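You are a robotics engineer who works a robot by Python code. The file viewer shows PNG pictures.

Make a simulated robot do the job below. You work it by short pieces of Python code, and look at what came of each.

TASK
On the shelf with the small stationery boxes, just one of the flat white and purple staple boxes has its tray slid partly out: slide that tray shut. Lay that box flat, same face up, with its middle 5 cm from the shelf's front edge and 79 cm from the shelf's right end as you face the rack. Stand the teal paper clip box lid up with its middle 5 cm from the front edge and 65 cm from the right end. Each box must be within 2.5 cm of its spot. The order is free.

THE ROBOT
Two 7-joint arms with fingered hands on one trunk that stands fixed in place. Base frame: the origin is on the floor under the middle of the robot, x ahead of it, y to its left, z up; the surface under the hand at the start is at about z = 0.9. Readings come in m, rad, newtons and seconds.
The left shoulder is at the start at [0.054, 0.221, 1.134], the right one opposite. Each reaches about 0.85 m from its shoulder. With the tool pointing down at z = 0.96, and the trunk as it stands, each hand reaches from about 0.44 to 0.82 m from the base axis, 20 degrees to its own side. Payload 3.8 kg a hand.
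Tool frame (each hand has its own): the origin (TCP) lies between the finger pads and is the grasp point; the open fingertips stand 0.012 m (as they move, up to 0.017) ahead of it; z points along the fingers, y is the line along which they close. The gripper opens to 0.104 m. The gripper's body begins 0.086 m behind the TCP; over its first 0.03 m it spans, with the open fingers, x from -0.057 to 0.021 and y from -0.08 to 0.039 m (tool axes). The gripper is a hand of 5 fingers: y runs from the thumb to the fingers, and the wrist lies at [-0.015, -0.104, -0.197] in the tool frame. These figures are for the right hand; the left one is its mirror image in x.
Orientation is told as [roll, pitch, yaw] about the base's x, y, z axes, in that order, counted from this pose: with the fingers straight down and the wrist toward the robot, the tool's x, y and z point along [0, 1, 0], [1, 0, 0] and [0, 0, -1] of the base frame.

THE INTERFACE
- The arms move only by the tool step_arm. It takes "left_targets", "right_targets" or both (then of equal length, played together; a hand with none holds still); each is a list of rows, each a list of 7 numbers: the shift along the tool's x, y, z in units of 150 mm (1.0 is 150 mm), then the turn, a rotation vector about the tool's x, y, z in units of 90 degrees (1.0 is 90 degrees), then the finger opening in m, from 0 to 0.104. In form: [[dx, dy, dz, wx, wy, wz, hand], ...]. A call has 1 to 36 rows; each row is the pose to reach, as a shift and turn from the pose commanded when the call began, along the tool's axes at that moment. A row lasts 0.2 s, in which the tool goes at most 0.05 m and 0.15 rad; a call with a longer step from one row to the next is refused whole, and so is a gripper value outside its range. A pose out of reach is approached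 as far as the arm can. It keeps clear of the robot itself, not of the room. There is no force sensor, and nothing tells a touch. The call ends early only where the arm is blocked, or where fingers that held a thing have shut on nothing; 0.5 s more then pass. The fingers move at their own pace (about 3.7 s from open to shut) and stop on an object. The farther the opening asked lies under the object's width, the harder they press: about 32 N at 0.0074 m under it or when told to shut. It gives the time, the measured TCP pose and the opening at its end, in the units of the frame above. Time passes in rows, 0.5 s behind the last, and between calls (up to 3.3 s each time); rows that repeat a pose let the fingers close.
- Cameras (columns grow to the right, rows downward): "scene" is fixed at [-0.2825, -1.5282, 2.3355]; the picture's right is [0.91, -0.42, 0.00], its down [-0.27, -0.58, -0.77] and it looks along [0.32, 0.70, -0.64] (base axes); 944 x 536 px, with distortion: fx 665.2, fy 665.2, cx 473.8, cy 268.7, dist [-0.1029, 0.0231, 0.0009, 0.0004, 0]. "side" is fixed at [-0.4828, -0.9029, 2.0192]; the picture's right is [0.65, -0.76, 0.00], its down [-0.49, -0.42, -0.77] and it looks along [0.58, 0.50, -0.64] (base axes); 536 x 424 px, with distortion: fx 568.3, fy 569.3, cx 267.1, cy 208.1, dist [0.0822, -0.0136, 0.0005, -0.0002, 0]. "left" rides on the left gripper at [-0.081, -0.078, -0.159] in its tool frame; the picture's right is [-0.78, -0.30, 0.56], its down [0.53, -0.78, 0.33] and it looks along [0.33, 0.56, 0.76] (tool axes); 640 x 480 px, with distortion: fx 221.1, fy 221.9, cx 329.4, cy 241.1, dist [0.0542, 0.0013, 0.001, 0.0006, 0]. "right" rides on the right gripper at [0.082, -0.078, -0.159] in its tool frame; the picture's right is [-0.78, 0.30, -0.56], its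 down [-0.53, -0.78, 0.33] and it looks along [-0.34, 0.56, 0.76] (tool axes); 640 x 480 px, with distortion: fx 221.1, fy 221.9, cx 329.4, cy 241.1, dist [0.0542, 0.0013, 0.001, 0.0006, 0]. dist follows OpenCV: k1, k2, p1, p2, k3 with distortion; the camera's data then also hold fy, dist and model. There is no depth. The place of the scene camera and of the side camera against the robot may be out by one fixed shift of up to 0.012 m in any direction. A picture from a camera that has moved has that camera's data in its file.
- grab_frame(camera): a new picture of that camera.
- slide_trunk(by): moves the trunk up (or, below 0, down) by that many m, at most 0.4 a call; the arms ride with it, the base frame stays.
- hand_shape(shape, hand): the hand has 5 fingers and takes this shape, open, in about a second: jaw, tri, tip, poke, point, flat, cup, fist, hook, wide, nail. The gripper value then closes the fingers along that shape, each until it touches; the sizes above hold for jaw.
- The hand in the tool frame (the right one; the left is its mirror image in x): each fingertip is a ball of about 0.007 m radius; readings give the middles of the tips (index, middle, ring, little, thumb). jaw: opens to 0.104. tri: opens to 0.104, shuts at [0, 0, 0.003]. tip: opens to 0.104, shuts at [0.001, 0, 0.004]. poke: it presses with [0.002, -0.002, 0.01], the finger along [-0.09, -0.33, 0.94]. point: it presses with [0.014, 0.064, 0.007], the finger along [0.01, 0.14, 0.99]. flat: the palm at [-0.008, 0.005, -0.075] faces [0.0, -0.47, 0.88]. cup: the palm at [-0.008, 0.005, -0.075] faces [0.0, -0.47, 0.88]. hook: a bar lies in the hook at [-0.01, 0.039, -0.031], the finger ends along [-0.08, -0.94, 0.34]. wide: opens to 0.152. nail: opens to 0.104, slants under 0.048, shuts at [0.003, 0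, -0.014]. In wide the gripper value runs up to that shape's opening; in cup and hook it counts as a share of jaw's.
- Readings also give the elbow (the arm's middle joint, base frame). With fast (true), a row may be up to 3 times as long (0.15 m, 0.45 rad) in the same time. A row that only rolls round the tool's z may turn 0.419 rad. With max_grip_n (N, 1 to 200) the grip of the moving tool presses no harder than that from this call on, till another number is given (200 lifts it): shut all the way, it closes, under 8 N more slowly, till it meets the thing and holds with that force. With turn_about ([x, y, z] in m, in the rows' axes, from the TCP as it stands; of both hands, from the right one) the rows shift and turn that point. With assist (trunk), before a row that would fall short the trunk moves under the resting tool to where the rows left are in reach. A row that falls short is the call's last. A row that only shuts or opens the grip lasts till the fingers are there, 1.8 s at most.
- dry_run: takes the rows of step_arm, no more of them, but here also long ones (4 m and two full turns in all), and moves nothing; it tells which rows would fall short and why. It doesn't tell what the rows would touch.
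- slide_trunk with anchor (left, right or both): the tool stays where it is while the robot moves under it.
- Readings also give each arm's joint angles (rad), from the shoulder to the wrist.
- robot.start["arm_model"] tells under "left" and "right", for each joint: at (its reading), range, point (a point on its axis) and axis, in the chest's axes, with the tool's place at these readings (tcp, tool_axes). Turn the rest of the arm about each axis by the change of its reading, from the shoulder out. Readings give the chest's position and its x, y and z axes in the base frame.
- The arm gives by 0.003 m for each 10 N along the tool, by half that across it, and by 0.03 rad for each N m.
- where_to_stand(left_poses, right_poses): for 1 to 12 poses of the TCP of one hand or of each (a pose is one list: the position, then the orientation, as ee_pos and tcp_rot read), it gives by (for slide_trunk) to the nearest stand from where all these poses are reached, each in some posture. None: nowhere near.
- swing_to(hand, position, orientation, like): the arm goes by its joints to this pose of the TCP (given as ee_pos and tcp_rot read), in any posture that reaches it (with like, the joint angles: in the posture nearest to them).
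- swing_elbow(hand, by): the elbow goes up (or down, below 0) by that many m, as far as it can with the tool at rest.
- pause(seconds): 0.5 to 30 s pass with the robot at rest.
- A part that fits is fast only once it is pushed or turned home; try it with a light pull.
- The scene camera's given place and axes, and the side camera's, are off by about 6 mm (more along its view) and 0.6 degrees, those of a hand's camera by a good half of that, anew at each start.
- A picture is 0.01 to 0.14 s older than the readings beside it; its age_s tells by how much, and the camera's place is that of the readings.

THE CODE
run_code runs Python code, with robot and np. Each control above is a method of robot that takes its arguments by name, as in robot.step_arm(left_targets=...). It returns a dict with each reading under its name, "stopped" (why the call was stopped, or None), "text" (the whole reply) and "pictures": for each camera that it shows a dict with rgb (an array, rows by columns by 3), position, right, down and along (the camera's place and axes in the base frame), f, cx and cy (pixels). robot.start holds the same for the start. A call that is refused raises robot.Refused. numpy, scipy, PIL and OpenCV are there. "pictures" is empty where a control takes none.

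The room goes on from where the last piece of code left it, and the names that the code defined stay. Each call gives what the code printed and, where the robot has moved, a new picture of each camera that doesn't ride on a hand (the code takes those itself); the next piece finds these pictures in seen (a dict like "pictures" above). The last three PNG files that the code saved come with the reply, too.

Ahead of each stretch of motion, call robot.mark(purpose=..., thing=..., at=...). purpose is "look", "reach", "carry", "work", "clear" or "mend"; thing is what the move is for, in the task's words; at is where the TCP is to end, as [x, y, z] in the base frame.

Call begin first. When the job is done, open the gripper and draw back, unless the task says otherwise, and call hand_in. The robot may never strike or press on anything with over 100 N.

Request:
begin()

```text
The code runs in /workdir/runs/start0.
clock: 0.0
left_ee_pos: [0.3641, -0.0037, 1.1271]
left_tcp_rot: [0.0, 0.0, -0.001]
left_finger_gap: 0.1036
left_shape: jaw
left_fingertips: [[-0.0061, 0.0577, 0.0022], [0.011, 0.0589, 0.0043], [0.0284, 0.06, -0.0001], [0.0432, 0.0574, -0.0195], [0.0, -0.0595, 0.0014]]
left_joint angles: [2.299, 0.508, -1.419, 2.145, 1.58, -1.703, 1.634]
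left_elbow: [0.2785, 0.3413, 1.2844]
right_ee_pos: [0.3682, -0.3338, 1.1173]
right_tcp_rot: [0.001, 0.001, 0.0]
right_finger_gap: 0.1038
right_shape: jaw
right_fingertips: [[0.0059, 0.0573, 0.0025], [-0.0111, 0.0588, 0.004], [-0.0283, 0.0596, -0.0006], [-0.0431, 0.0566, -0.0186], [-0.0004, -0.0588, 0.0017]]
right_joint angles: [0.063, 1.389, 0.855, 2.318, -1.597, 1.742, -2.525]
right_elbow: [0.0714, -0.511, 1.1028]
trunk travel left (down, up): [-0.213, 0.243]
chest position: [0.0147, 0.0015, 1.1401]
chest axes: [[0.9879, 0.0, -0.1553], [0.0, 1.0, 0.0001], [0.1553, -0.0001, 0.9879]]
at 0 s; pictures: scene, side
```

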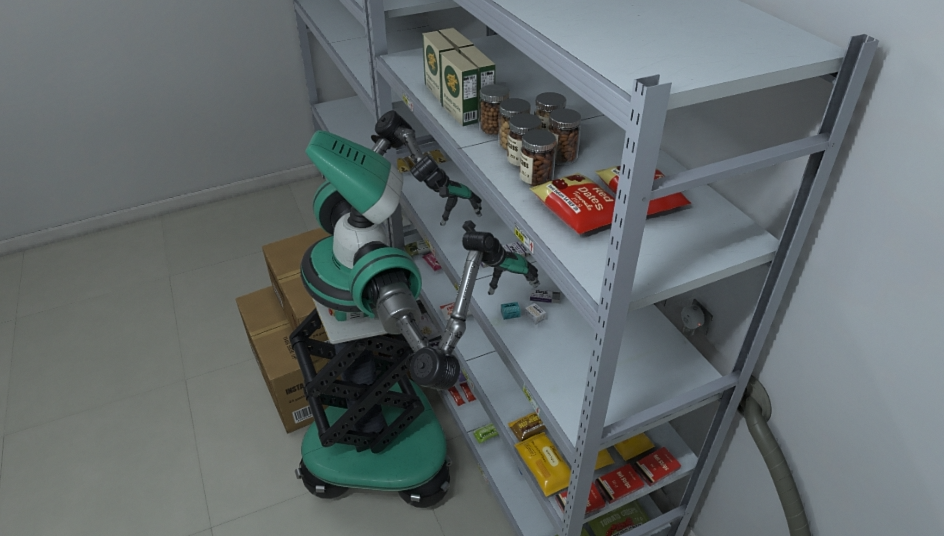

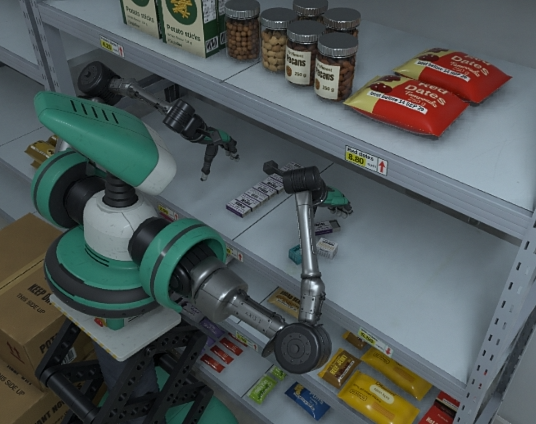

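```python
from PIL import Image
import cv2, json
print(robot.start.keys())
print(robot.start["text"])
print(robot.start["arm_model"])
P={}
for c in ["scene","side","left","right"]:
    r=robot.grab_frame(camera=c)
    print(r.keys())
    P[c]=r["pictures"][c]
    print({k:v for k,v in P[c].items() if k!='rgb'})
def save(im,name,s=1):
    im=np.asarray(im)
    if s!=1: im=cv2.resize(im,None,fx=s,fy=s,interpolation=cv2.INTER_CUBIC)
    Image.fromarray(im).save(name)
save(P['left']['rgb'],'l0.png',2); save(P['right']['rgb'],'r0.png',2)
save(P['side']['rgb'],'s0.png',2.5)
```

```text
dict_keys(['stopped', 'text', 'clock', 'left_ee_pos', 'left_tcp_rot', 'left_finger_gap', 'left_shape', 'left_fingertips', 'left_joint angles', 'left_elbow', 'right_ee_pos', 'right_tcp_rot', 'right_finger_gap', 'right_shape', 'right_fingertips', 'right_joint angles', 'right_elbow', 'trunk travel left (down, up)', 'chest position', 'chest axes', 'pictures', 'arm_model'])
clock: 0.0
left_ee_pos: [0.3641, -0.0037, 1.1271]
left_tcp_rot: [0.0, 0.0, -0.001]
left_finger_gap: 0.1036
left_shape: jaw
left_fingertips: [[-0.0061, 0.0577, 0.0022], [0.011, 0.0589, 0.0043], [0.0284, 0.06, -0.0001], [0.0432, 0.0574, -0.0195], [0.0, -0.0595, 0.0014]]
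left_joint angles: [2.299, 0.508, -1.419, 2.145, 1.58, -1.703, 1.634]
left_elbow: [0.2785, 0.3413, 1.2844]
right_ee_pos: [0.3682, -0.3338, 1.1173]
right_tcp_rot: [0.001, 0.001, 0.0]
right_finger_gap: 0.1038
right_shape: jaw
right_fingertips: [[0.0059, 0.0573, 0.0025], [-0.0111, 0.0588, 0.004], [-0.0283, 0.0596, -0.0006], [-0.0431, 0.0566, -0.0186], [-0.0004, -0.0588, 0.0017]]
right_joint angles: [0.063, 1.389, 0.855, 2.318, -1.597, 1.742, -2.525]
right_elbow: [0.0714, -0.511, 1.1028]
trunk travel left (down, up): [-0.213, 0.243]
chest position: [0.0147, 0.0015, 1.1401]
chest axes: [[0.9879, 0.0, -0.1553], [0.0, 1.0, 0.0001], [0.1553, -0.0001, 0.9879]]
{'left': {'at': [2.29895, 0.50772, -1.4193, 2.14501, 1.57952, -1.70274, 1.6331], 'range': [[-1.15192, 2.96706], [-0.40143, 2.56563], [-2.56563, 2.56563], [0.03491, 2.51327], [-2.86234, 2.86234], [-2.00713, 2.00713], [-3.00197, 3.00197]], 'point': [[0.0397, 0.1522, 0.0002], [0.0397, 0.2212, 0.0002], [0.0969, 0.2638, 0.0512], [0.2378, 0.3376, 0.1828], [0.2438, 0.232, 0.2092], [0.2131, 0.0113, 0.2198], [0.2526, 0.0113, 0.1815]], 'axis': [[0.0, -1.0, 0.0001], [-0.6656, 0.0001, 0.7463], [-0.6522, -0.4862, -0.5816], [0.7127, -0.1319, -0.6889], [0.1374, 0.9894, -0.0473], [-0.6941, 0.0621, -0.7172], [-0.7186, 0.0001, 0.6954]], 'slides': [False, False, False, False, False, False, False], 'tcp': [0.3469, -0.0037, 0.0411], 'tool_axes': [[-0.0001, 1.0, -0.0002], [0.9879, 0.0001, 0.1553], [0.1553, -0.0002, -0.9879]]}, 'right': {'at': [0.06336, 1.38911, 0.85504, 2.3185, -1.5968, 1.74219, -2.52619], 'range': [[-1.15192, 2.96706], [-0.40143, 2.56563], [-2.56563, 2.56563], [0.03491, 2.51327], [-2.86234, 2.86234], [-2.00713, 2.00713], [-3.00197, 3.00197]], 'point': [[0.0397, -0.152, 0.0002], [0.0397, -0.221, 0.0002], [0.0407, -0.3072, -0.0155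], [0.0611, -0.5123, -0.0293], [0.1195, -0.4766, 0.0556], [0.2171, -0.3497, 0.2109], [0.2566, -0.3498, 0.1727]], 'axis': [[0.0, -1.0, 0.0001], [-0.998, 0.0, -0.0635], [0.0115, -0.9835, -0.1803], [-0.7941, -0.1185, 0.5961], [0.4378, 0.5689, 0.6962], [-0.4009, 0.8166, -0.4152], [0.7183, -0.0011, -0.6957]], 'slides': [False, False, False, False, False, False, False], 'tcp': [0.3509, -0.335, 0.0322], 'tool_axes': [[0.0009, 1.0, -0.0007], [0.9879, -0.0008, 0.155], [0.155, -0.0008, -0.9879]]}}
dict_keys(['stopped', 'text', 'taken', 'pictures'])
{'position': array([-0.2825, -1.5282,  2.3355]), 'right': array([ 0.9078, -0.4195,  0.    ]), 'down': array([-0.2695, -0.5831, -0.7664]), 'along': array([ 0.3215,  0.6957, -0.6424]), 'f': 665.2, 'cx': 473.8, 'cy': 268.7, 'fy': 665.2, 'dist': array([-0.1029,  0.0231,  0.0009,  0.0004,  0.    ]), 'model': 'radial', 'age_s': 0.048}
dict_keys(['stopped', 'text', 'taken', 'pictures'])
{'position': array([-0.4828, -0.9029,  2.0192]), 'right': array([ 0.6507, -0.7593,  0.    ]), 'down': array([-0.4883, -0.4185, -0.7658]), 'along': array([ 0.5815,  0.4983, -0.6431]), 'f': 568.3, 'cx': 267.1, 'cy': 208.1, 'fy': 569.3, 'dist': array([ 0.0822, -0.0136,  0.0005, -0.0002,  0.    ]), 'model': 'radial', 'age_s': 0.048}
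dict_keys(['stopped', 'text', 'taken', 'pictures'])
{'position': array([ 0.2861, -0.0866,  1.2844]), 'right': array([-0.2956, -0.7769, -0.5559]), 'down': array([-0.7775,  0.5338, -0.3324]), 'along': array([ 0.555 ,  0.334 , -0.7618]), 'f': 221.1, 'cx': 329.4, 'cy': 241.1, 'fy': 221.9, 'dist': array([0.0542, 0.0013, 0.001 , 0.0006, 0.    ]), 'model': 'radial', 'age_s': 0.041}
dict_keys(['stopped', 'text', 'taken', 'pictures'])
{'position': array([ 0.2888, -0.2543,  1.2755]), 'right': array([ 0.2967, -0.775 ,  0.558 ]), 'down': array([-0.7764, -0.5359, -0.3316]), 'along': array([ 0.556 , -0.3348, -0.7607]), 'f': 221.1, 'cx': 329.4, 'cy': 241.1, 'fy': 221.9, 'dist': array([0.0542, 0.0013, 0.001 , 0.0006, 0.    ]), 'model': 'radial', 'age_s': 0.035}
at 0 s; pictures: l0.png, r0.png, s0.png
```

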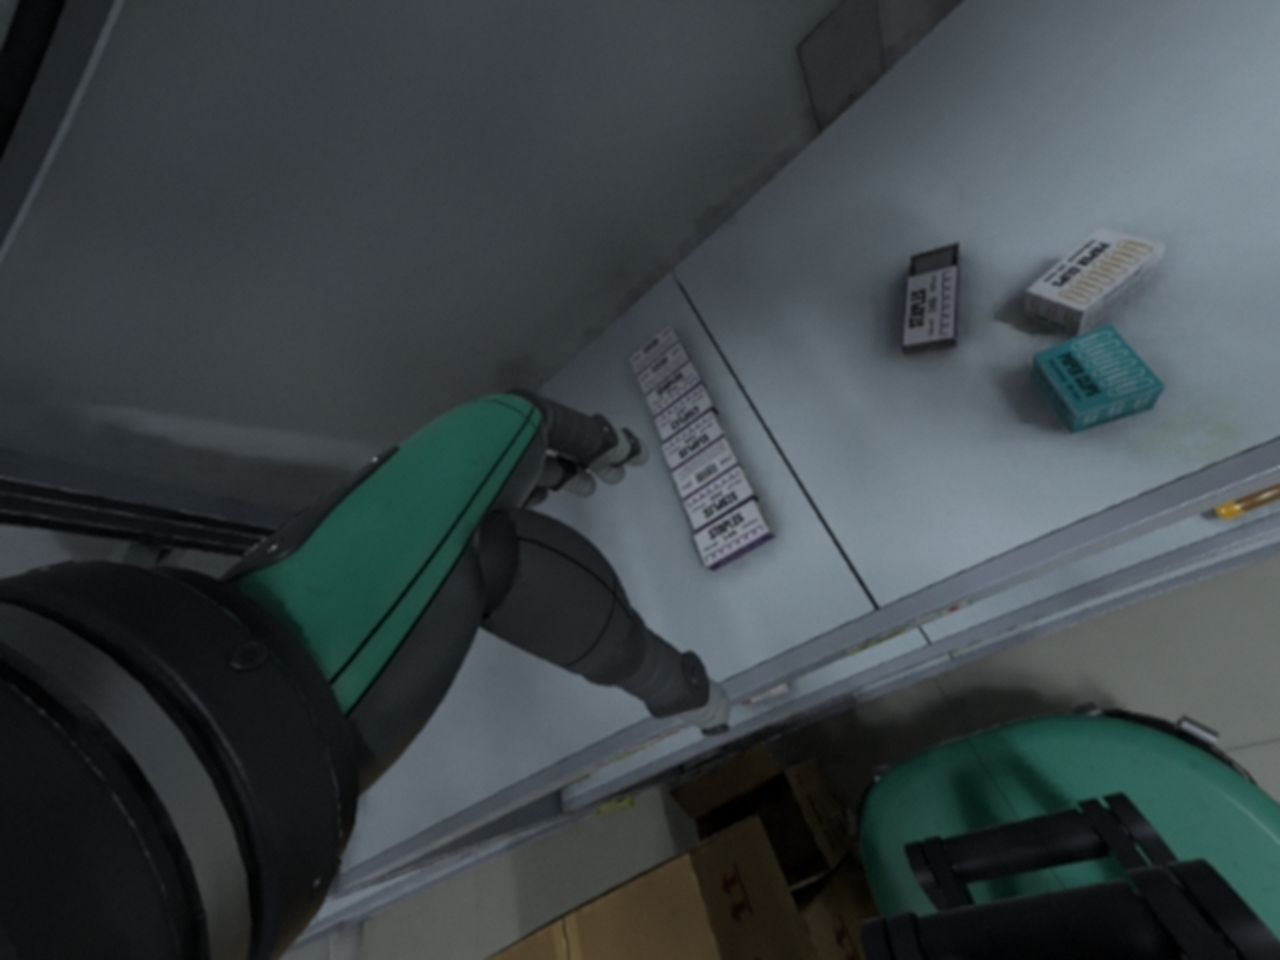

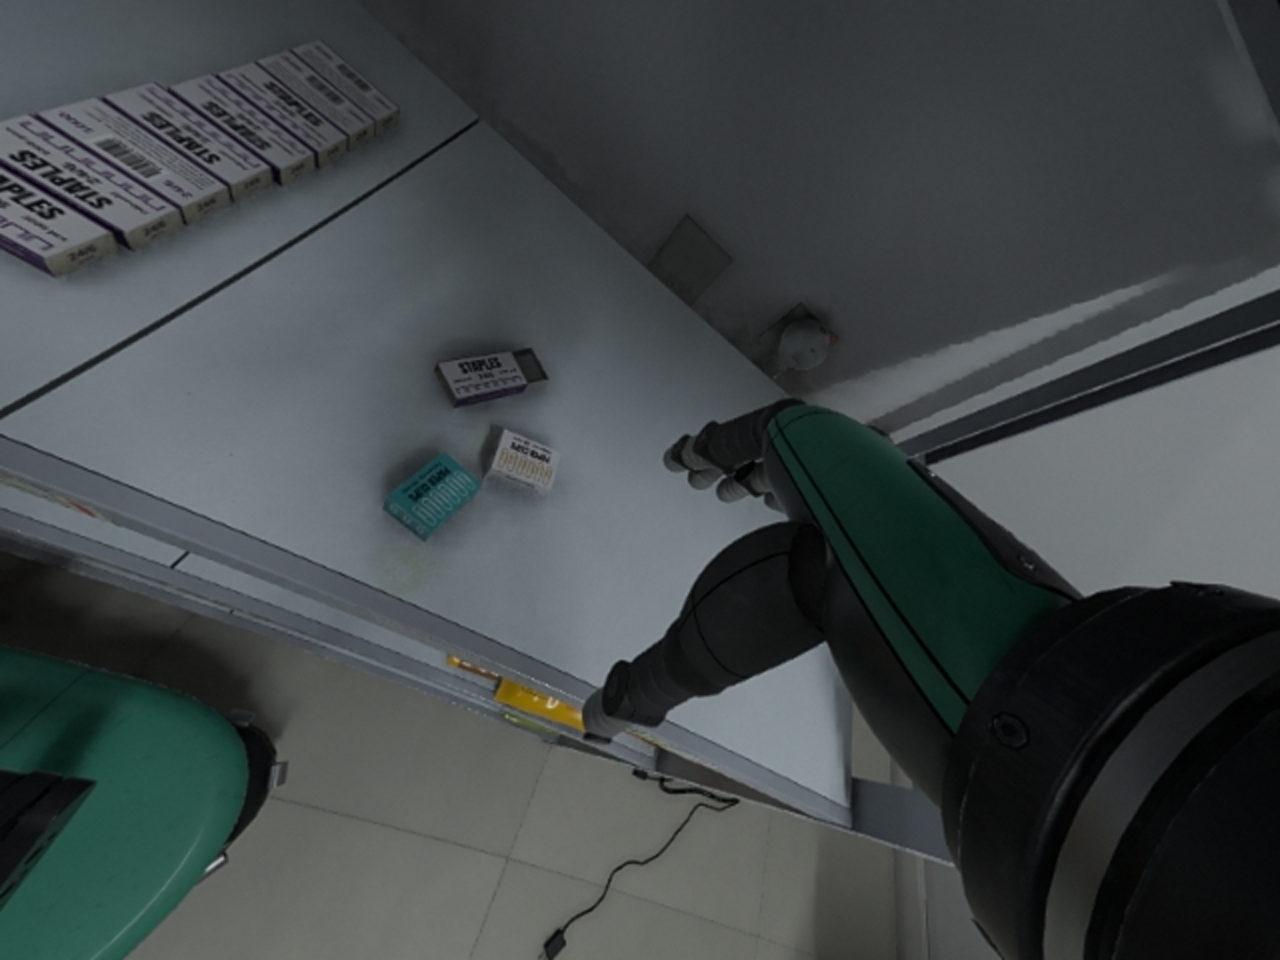

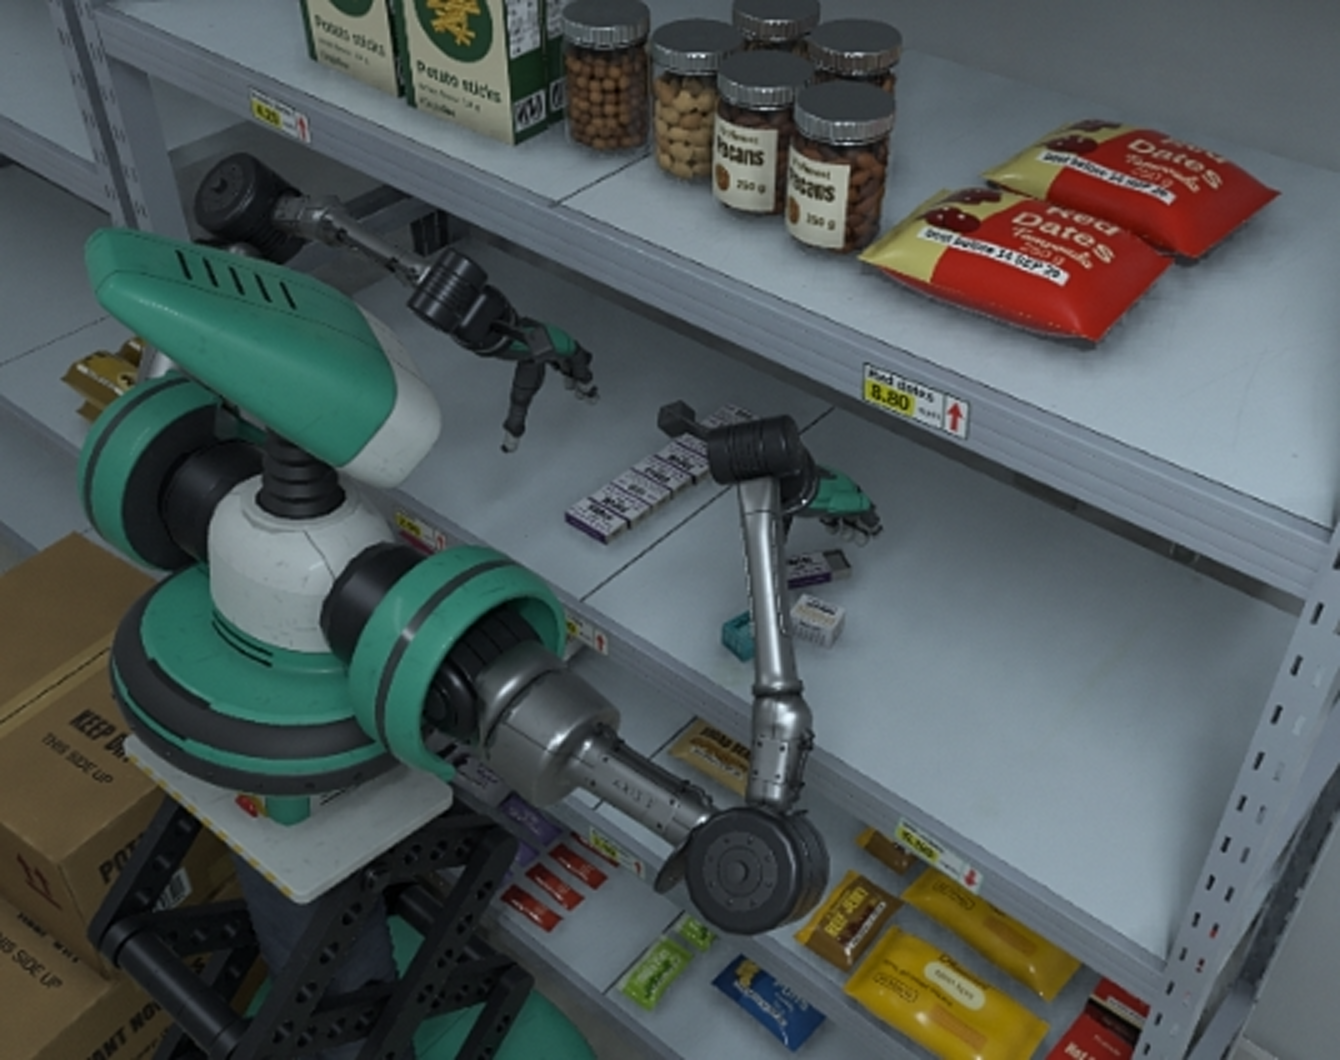

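```python
from scipy.spatial.transform import Rotation as Rot
def K(p): return np.array([[p['f'],0,p['cx']],[0,p.get('fy',p['f']),p['cy']],[0,0,1.]])
def Rc(p):
    M=np.array([p['right'],p['down'],p['along']])
    u,s,vt=np.linalg.svd(M); return u@vt
def ray(p,uv):
    n=cv2.undistortPointsIter(np.array([[uv]],float),K(p),np.array(p['dist']),None,None,(3,100,1e-9))[0,0]
    d=Rc(p).T@np.array([n[0],n[1],1]); return d/np.linalg.norm(d)
def onz(p,uv,z):
    d=ray(p,uv); o=np.array(p['position']); return o+d*(z-o[2])/d[2]
def proj(p,X):
    X=np.atleast_2d(np.array(X,float)); Xc=(X-np.array(p['position']))@Rc(p).T
    uv,_=cv2.projectPoints(Xc,np.zeros(3),np.zeros(3),K(p),np.array(p['dist'])); return uv[:,0]
def tri(obs):
    A=np.zeros((3,3));b=np.zeros(3)
    for p,uv in obs:
        d=ray(p,uv);M=np.eye(3)-np.outer(d,d);A+=M;b+=M@np.array(p['position'])
    X=np.linalg.solve(A,b)
    return X,[np.round(proj(p,X)[0]-uv,1) for p,uv in obs]
def crop(p,x0,y0,x1,y1,s,name=None,gain=1.5,grid=10,pts=None):
    im=p['rgb'][y0:y1,x0:x1].astype(float)
    im=np.clip(im*gain,0,255).astype(np.uint8)
    im=cv2.resize(im,None,fx=s,fy=s,interpolation=cv2.INTER_CUBIC)
    im=np.ascontiguousarray(im)
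    if grid:
        for x in range((x0//grid+1)*grid,x1,grid):
            X=int((x-x0+.5)*s); cv2.line(im,(X,0),(X,8),(255,255,0),1); cv2.putText(im,str(x),(X-12,20),0,0.4,(255,255,0),1)
            for y in range((y0//grid+1)*grid,y1,grid):
                Y=int((y-y0+.5)*s); cv2.circle(im,(X,Y),1,(255,255,0),-1)
        for y in range((y0//grid+1)*grid,y1,grid):
            Y=int((y-y0+.5)*s); cv2.line(im,(0,Y),(8,Y),(255,255,0),1); cv2.putText(im,str(y),(10,Y+4),0,0.4,(255,255,0),1)
    if pts is not None:
        for q in pts: cv2.circle(im,(int((q[0]-x0+.5)*s),int((q[1]-y0+.5)*s)),3,(255,0,0),-1)
    if name: Image.fromarray(im).save(name)
    return im
crop(P['left'],440,100,600,230,8,'a.png',1.6)
crop(P['right'],180,160,300,280,9,'b.png',2)
crop(P['scene'],480,270,580,340,12,'c.png',1.5)
```

```text
at 0 s; pictures: a.png, b.png, c.png
```

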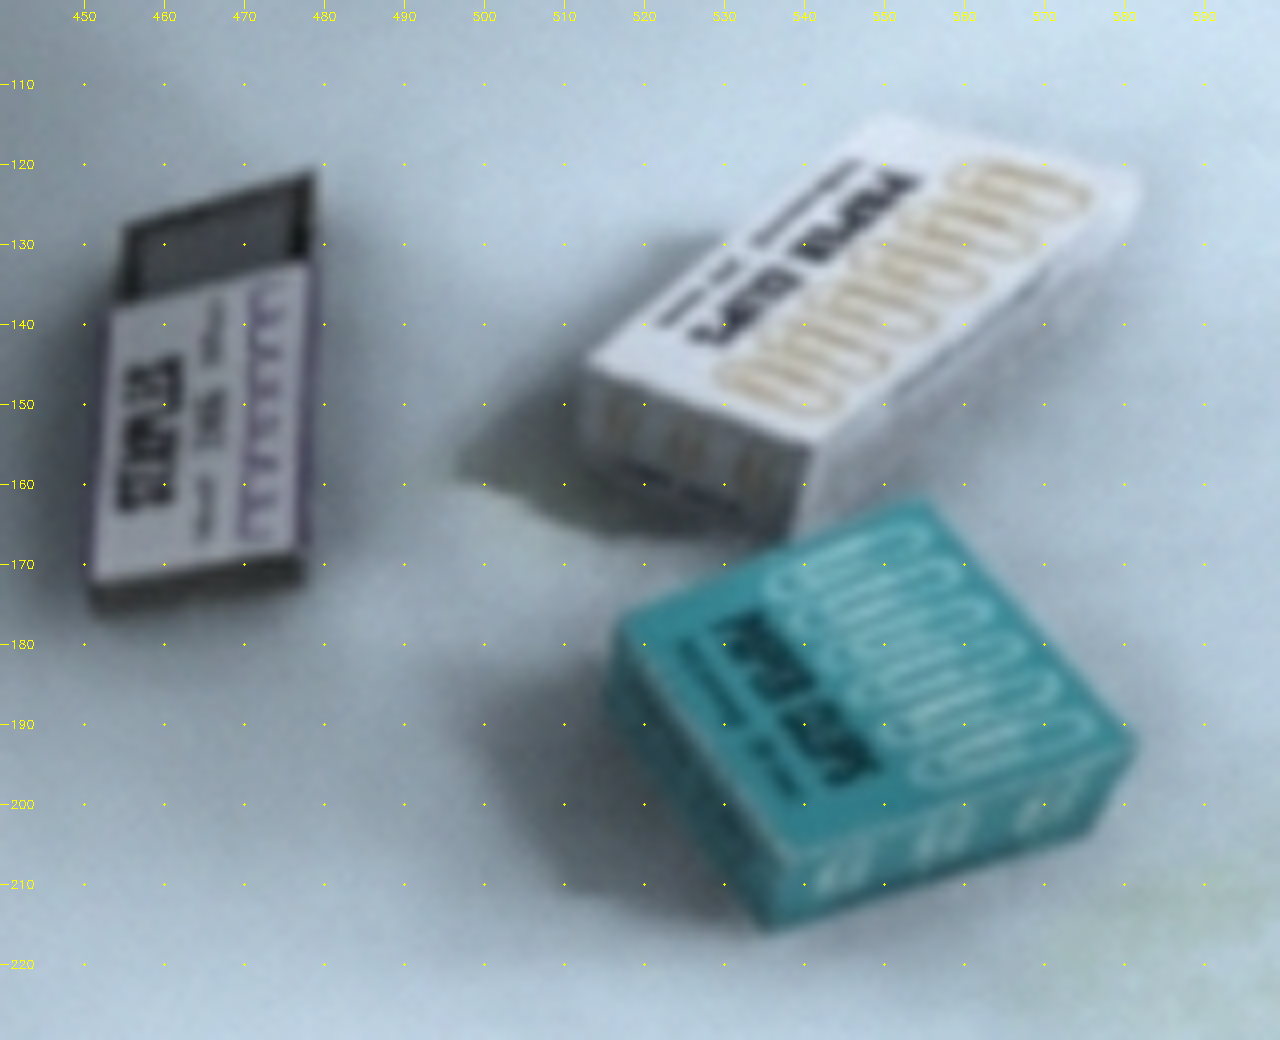

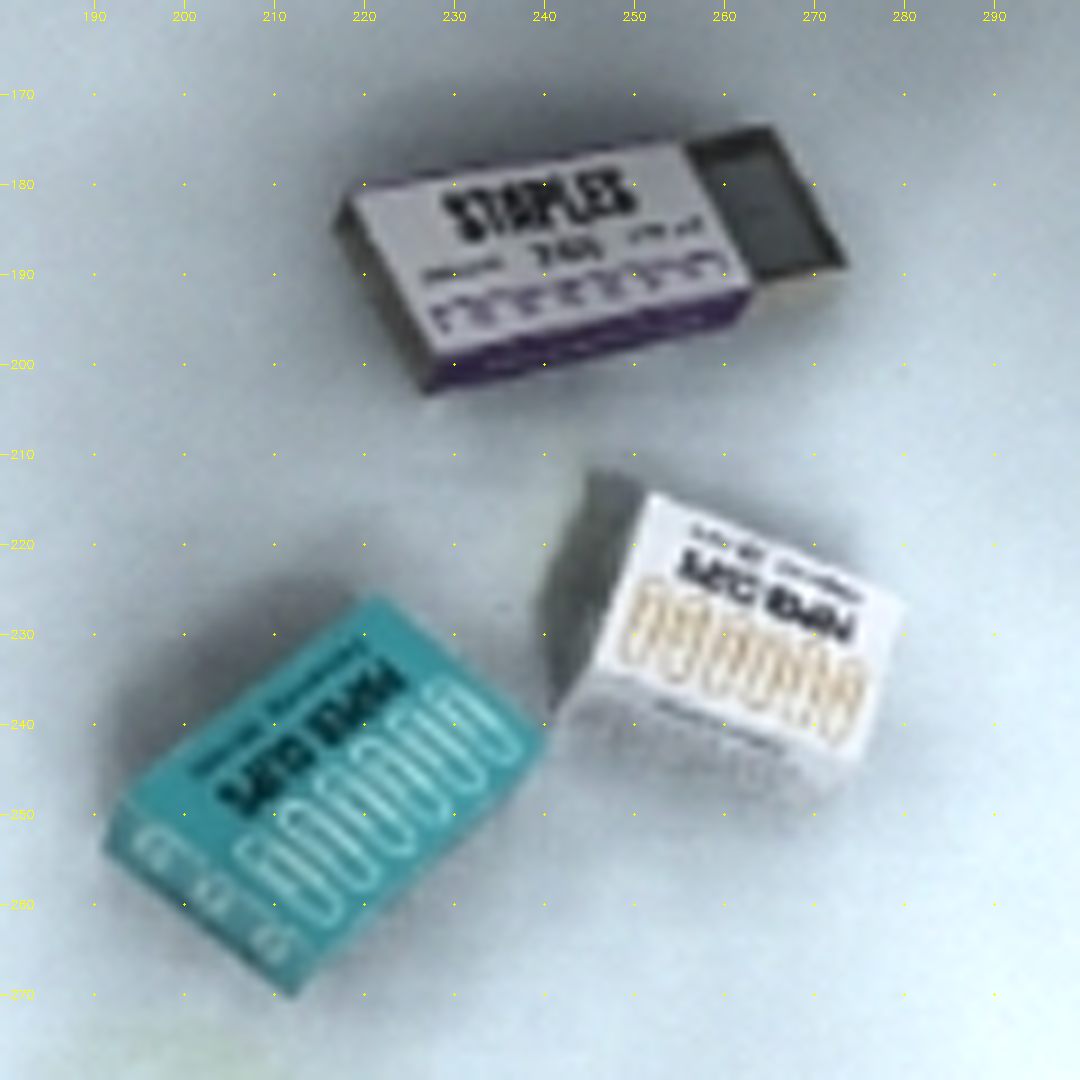

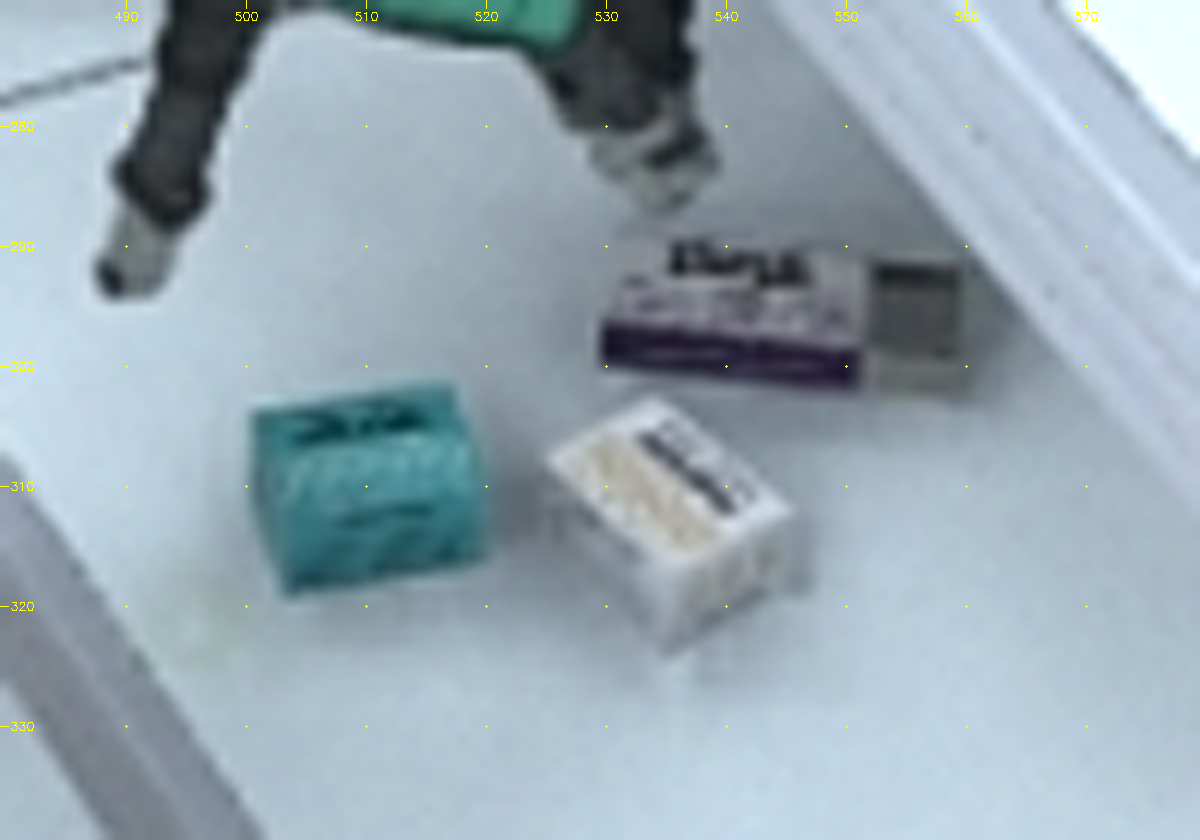

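```python
L,R,S,D=P['left'],P['right'],P['scene'],P['side']
np.set_printoptions(precision=4,suppress=True)
pts={'tA':[(516.5,177),(221,225.5),(517,301.7)],'tB':[(555,161.5),(240.5,241.5),(520,309.5)],'tC':[(581.5,192),(214,266),(503.3,312)],'tD':[(538.5,207),(193,248.5),(500.3,303.8)],
'tCb':[(575.5,203.5),(212,270.3),(503.3,319.3)],'tDb':[(535.5,216),(191,254),None],
'sNL':[(450.5,172),(218,180.5),None],'sNR':[(478,168),(228,199.5),(529.5,296)],'sFR':[(479.3,132),(263,191.5),(551.3,298.5)],'sFL':[(452.5,138),(255,175),(551.8,290.8)],
'sNLb':[(451,176.5),(216.5,185),None],'sNRb':[(477.3,172.7),(226.5,203.5),(529.5,299.8)],
'trL':[(455,127.5),(265,173.5),(559.7,291.3)],'trR':[(479,120.7),(274,189),(560,299)],
'w1':[(512.5,144.5),(251.7,214),(534,302.5)],'w2':[(541.5,155),(245.5,233.5),(525,308)],'w3':[(582,122),(275,244.5),(535.5,317.5)],'w4':[(550,114),(280.3,226.5),(545.5,311.7)]}
for k,(a,b,c) in pts.items():
    X,e=tri([(L,a),(R,b)]); s=f"{k} LR {X} {e}"
    if c: X,e=tri([(L,a),(R,b),(S,c)]); s+=f" | all {X} {e}"
    print(s)
crop(S,540,380,660,500,9,'a.png',1.4)
crop(R,380,340,480,440,10,'b.png',1.6)
crop(D,420,330,520,424,10,'c.png',1.5)
```

```text
tA LR [ 0.4517 -0.2274  0.9293] [array([1.2, 1.4]), array([ 0.9, -1.3])] | all [ 0.4531 -0.2258  0.9427] [array([-0.1, -4. ]), array([ 2.2, -6.1]), array([-3.6,  2.8])]
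tB LR [ 0.4432 -0.2636  0.932 ] [array([1.1, 1.1]), array([ 0.7, -1. ])] | all [ 0.4449 -0.2612  0.9444] [array([-0.3, -4.5]), array([ 2. , -5.4]), array([-3.6,  2.6])]
tC LR [ 0.3928 -0.2526  0.9319] [array([2.5, 2. ]), array([ 1.3, -2. ])] | all [ 0.3944 -0.2502  0.9471] [array([ 2.4, -4.3]), array([ 2.3, -6.8]), array([-3.4,  2.1])]
tD LR [ 0.4017 -0.2174  0.9276] [array([1.7, 1.6]), array([ 1.2, -1.6])] | all [ 0.4018 -0.2154  0.9472] [array([ 2.1, -4.7]), array([ 1.2, -7.1]), array([-3.3,  2.3])]
tCb LR [ 0.3936 -0.2538  0.9017] [array([1.6, 1.4]), array([ 0.9, -1.3])] | all [ 0.3951 -0.2513  0.9179] [array([ 1.6, -4.3]), array([ 1.7, -5.6]), array([-3.3,  1.9])]
tDb LR [ 0.4016 -0.2172  0.9009] [array([1.5, 1.5]), array([ 1.1, -1.5])]
sNL LR [ 0.5261 -0.1806  0.9164] [array([1. , 1.3]), array([ 0.9, -1.4])]
sNR LR [ 0.5043 -0.2105  0.9169] [array([0.8, 1.1]), array([ 0.7, -1. ])] | all [ 0.5059 -0.2091  0.9294] [array([-1.2, -3.6]), array([ 2.1, -5.9]), array([-3.7,  3.4])]
sFR LR [ 0.5595 -0.2478  0.9186] [array([0.9, 1.2]), array([ 0.7, -1.1])] | all [ 0.5638 -0.2463  0.9261] [array([-2.1, -2.7]), array([ 2.4, -5.1]), array([-3.5,  3.8])]
sFL LR [ 0.585  -0.2193  0.9142] [array([1. , 1.5]), array([ 0.9, -1.4])] | all [ 0.5845 -0.2169  0.9265] [array([-1.1, -2.2]), array([ 1.7, -5.8]), array([-2.9,  3.8])]
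sNLb LR [ 0.5273 -0.1803  0.901 ] [array([1.2, 1.5]), array([ 1.1, -1.6])]
sNRb LR [ 0.5066 -0.2106  0.9003] [array([1.1, 1.4]), array([ 0.9, -1.4])] | all [ 0.5074 -0.2091  0.9137] [array([-0.6, -3.1]), array([ 2.1, -5.9]), array([-3.5,  3.2])]
trL LR [ 0.5988 -0.232   0.918 ] [array([0.8, 1.2]), array([ 0.7, -1.1])] | all [ 0.6037 -0.2302  0.9256] [array([-2.4, -2.5]), array([ 2.4, -5.4]), array([-3.4,  4.3])]
trR LR [ 0.5826 -0.2615  0.9148] [array([0.7, 1.1]), array([ 0.6, -0.9])] | all [ 0.5868 -0.2595  0.9237] [array([-2.5, -3.1]), array([ 2.3, -5.3]), array([-3.7,  4.3])]
w1 LR [ 0.4979 -0.2539  0.9304] [array([1.1, 1.4]), array([ 0.8, -1.3])] | all [ 0.4992 -0.2517  0.9419] [array([-0.7, -3.3]), array([ 2. , -5.5]), array([-3.3,  3.1])]
w2 LR [ 0.4615 -0.2631  0.9288] [array([1.3, 1.3]), array([ 0.8, -1.2])] | all [ 0.4626 -0.2605  0.942 ] [array([-0.1, -4.1]), array([ 2. , -5.7]), array([-3.5,  2.9])]
w3 LR [ 0.4729 -0.3133  0.9281] [array([1.4, 1.4]), array([ 0.7, -1.2])] | all [ 0.4733 -0.3092  0.9411] [array([ 0.2, -4.1]), array([ 1.7, -5.1]), array([-3.3,  2.8])]
w4 LR [ 0.5091 -0.306   0.928 ] [array([0.9, 1.1]), array([ 0.6, -0.9])] | all [ 0.51   -0.3021  0.941 ] [array([-1.2, -4.4]), array([ 1.8, -5.3]), array([-3.7,  3.5])]
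at 0 s; pictures: a.png, b.png, c.png
```

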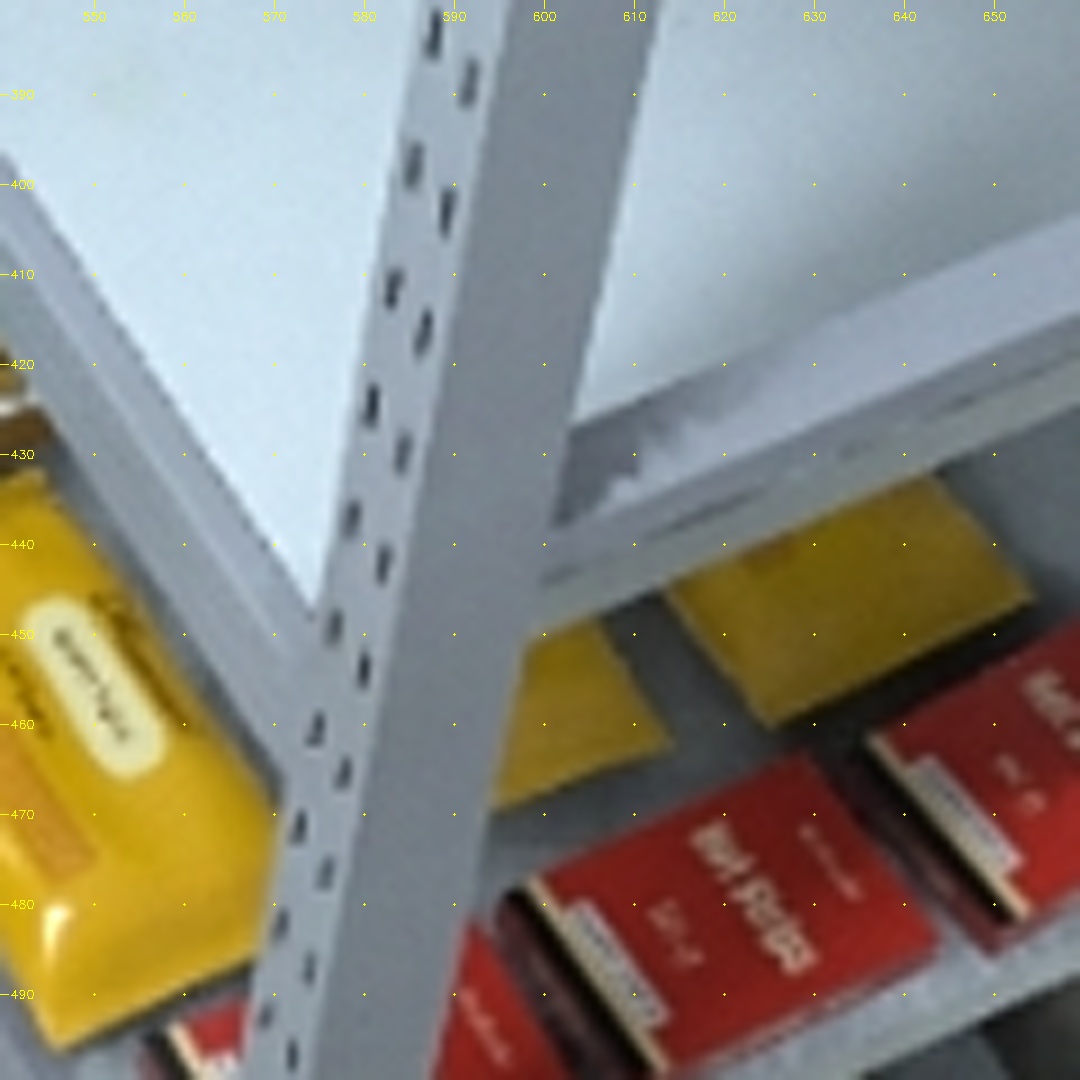

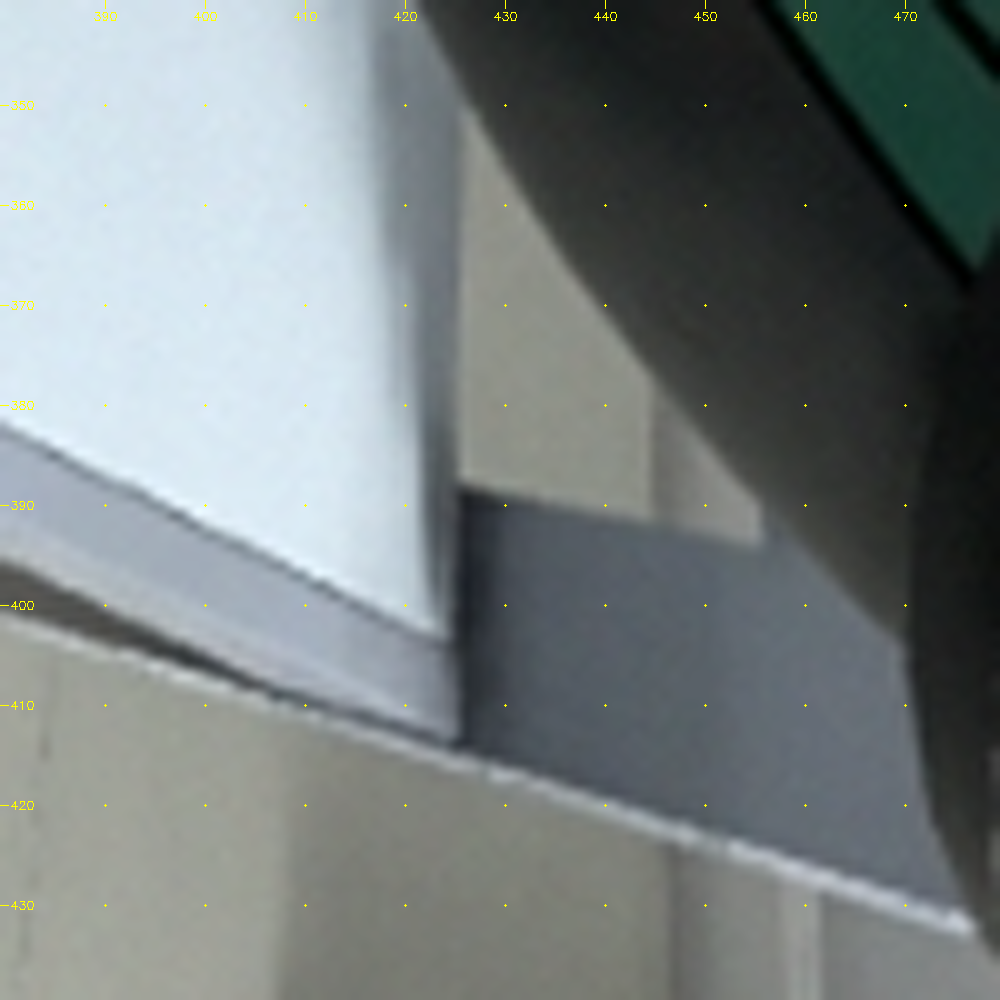

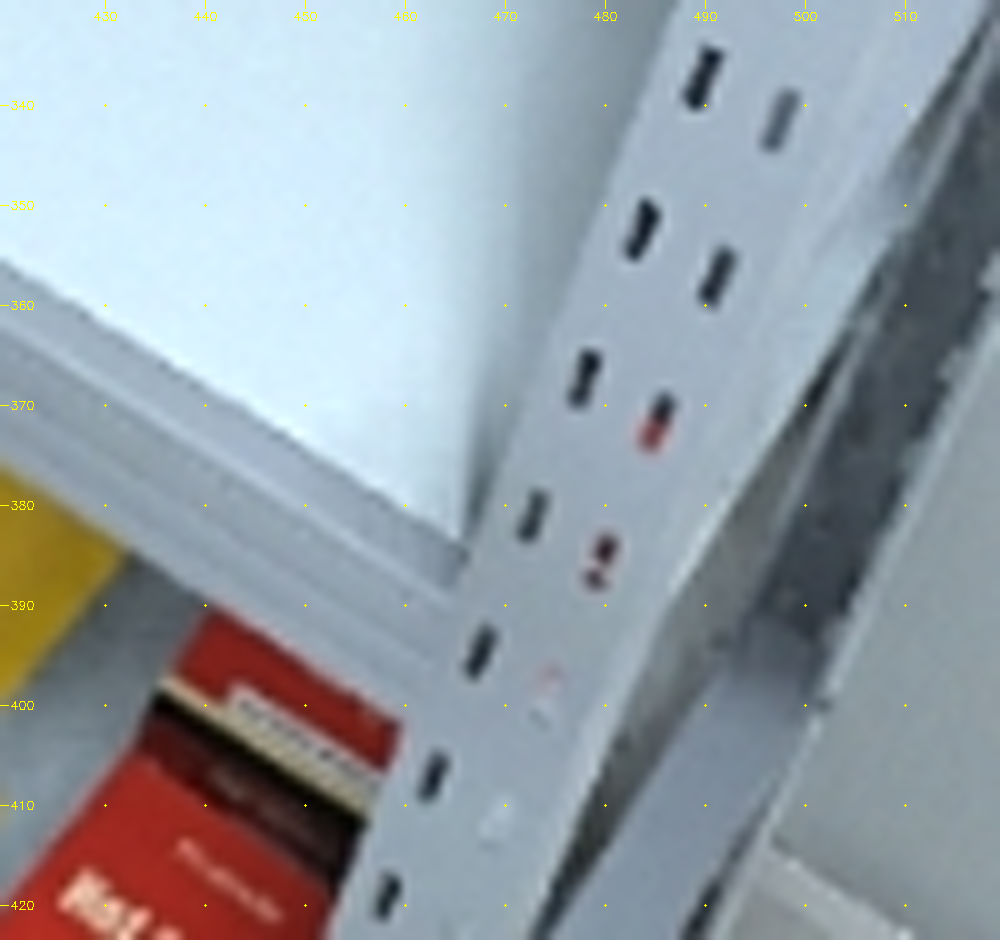

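```python
for n,p,uv in [('R corner front',R,(425.3,413.5)),('R corner inner',R,(425.3,404)),('R end',R,(425.7,352)),('R seam front',R,(-3,211)),('R seam back',R,(239.5,60)),('L seam front',L,(438.5,304.5)),('L seam back',L,(336.5,136.5)),
   ('D seam front',D,(232,239.5)),('D corner inner',D,(466.5,385)),('D corner front',D,(464.5,390)),('S inner',S,(574.5,448))]:
    print(n,onz(p,uv,0.90))
def topview(p,x0,x1,y0,y1,z,res=0.001,gain=1.5,grid=0.05):
    xs=np.arange(x1,x0,-res); ys=np.arange(y1,y0,-res)
    XX,YY=np.meshgrid(xs,ys,indexing='ij')
    X=np.stack([XX.ravel(),YY.ravel(),np.full(XX.size,z)],1)
    Xc=(X-np.array(p['position']))@Rc(p).T
    a=Xc[:,0]/Xc[:,2];b=Xc[:,1]/Xc[:,2];r2=a*a+b*b;k1,k2,p1,p2,k3=p['dist']
    f=1+k1*r2+k2*r2*r2
    u=(a*f+2*p1*a*b+p2*(r2+2*a*a))*p['f']+p['cx']; v=(b*f+p1*(r2+2*b*b)+2*p2*a*b)*p['fy']+p['cy']
    u[Xc[:,2]<=0]=-10
    im=cv2.remap(p['rgb'],u.reshape(XX.shape).astype(np.float32),v.reshape(XX.shape).astype(np.float32),cv2.INTER_CUBIC)
    im=np.clip(im*float(gain),0,255).astype(np.uint8)
    if grid:
        for x in np.arange(np.ceil(x0/grid)*grid,x1,grid):
            Y=int(round((x1-x)/res)); cv2.putText(im,f"{x:.2f}",(2,Y+4),0,0.4,(255,255,0),1)
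            for y in np.arange(np.ceil(y0/grid)*grid,y1,grid):
                Xp=int(round((y1-y)/res)); cv2.circle(im,(Xp,Y),1,(255,0,0),-1)
        for y in np.arange(np.ceil(y0/grid)*grid,y1,grid):
            cv2.putText(im,f"{y:.2f}",(int((y1-y)/res)-18,12),0,0.4,(255,255,0),1)
    return im
save(np.vstack([topview(L,0.25,0.95,-0.95,0.45,0.9),topview(R,0.25,0.95,-0.95,0.45,0.9)]),'a.png')
save(np.vstack([topview(S,0.25,0.95,-0.95,0.45,0.9),topview(D,0.25,0.95,-0.95,0.45,0.9)]),'b.png')
save(S['rgb'][:, 260:900],'c.png',2.2)
```

```text
R corner front [ 0.3377 -0.7656  0.9   ]
R corner inner [ 0.3537 -0.765   0.9   ]
R end [ 0.4552 -0.7614  0.9   ]
R seam front [ 0.3519 -0.0543  0.9   ]
R seam back [ 0.8372 -0.051   0.9   ]
L seam front [ 0.3524 -0.0499  0.9   ]
L seam back [ 0.8453 -0.0494  0.9   ]
D seam front [ 0.3573 -0.0502  0.9   ]
D corner inner [ 0.3555 -0.7645  0.9   ]
D corner front [ 0.3411 -0.7666  0.9   ]
S inner [ 0.3702 -0.7301  0.9   ]
at 0 s; pictures: a.png, b.png, c.png
```

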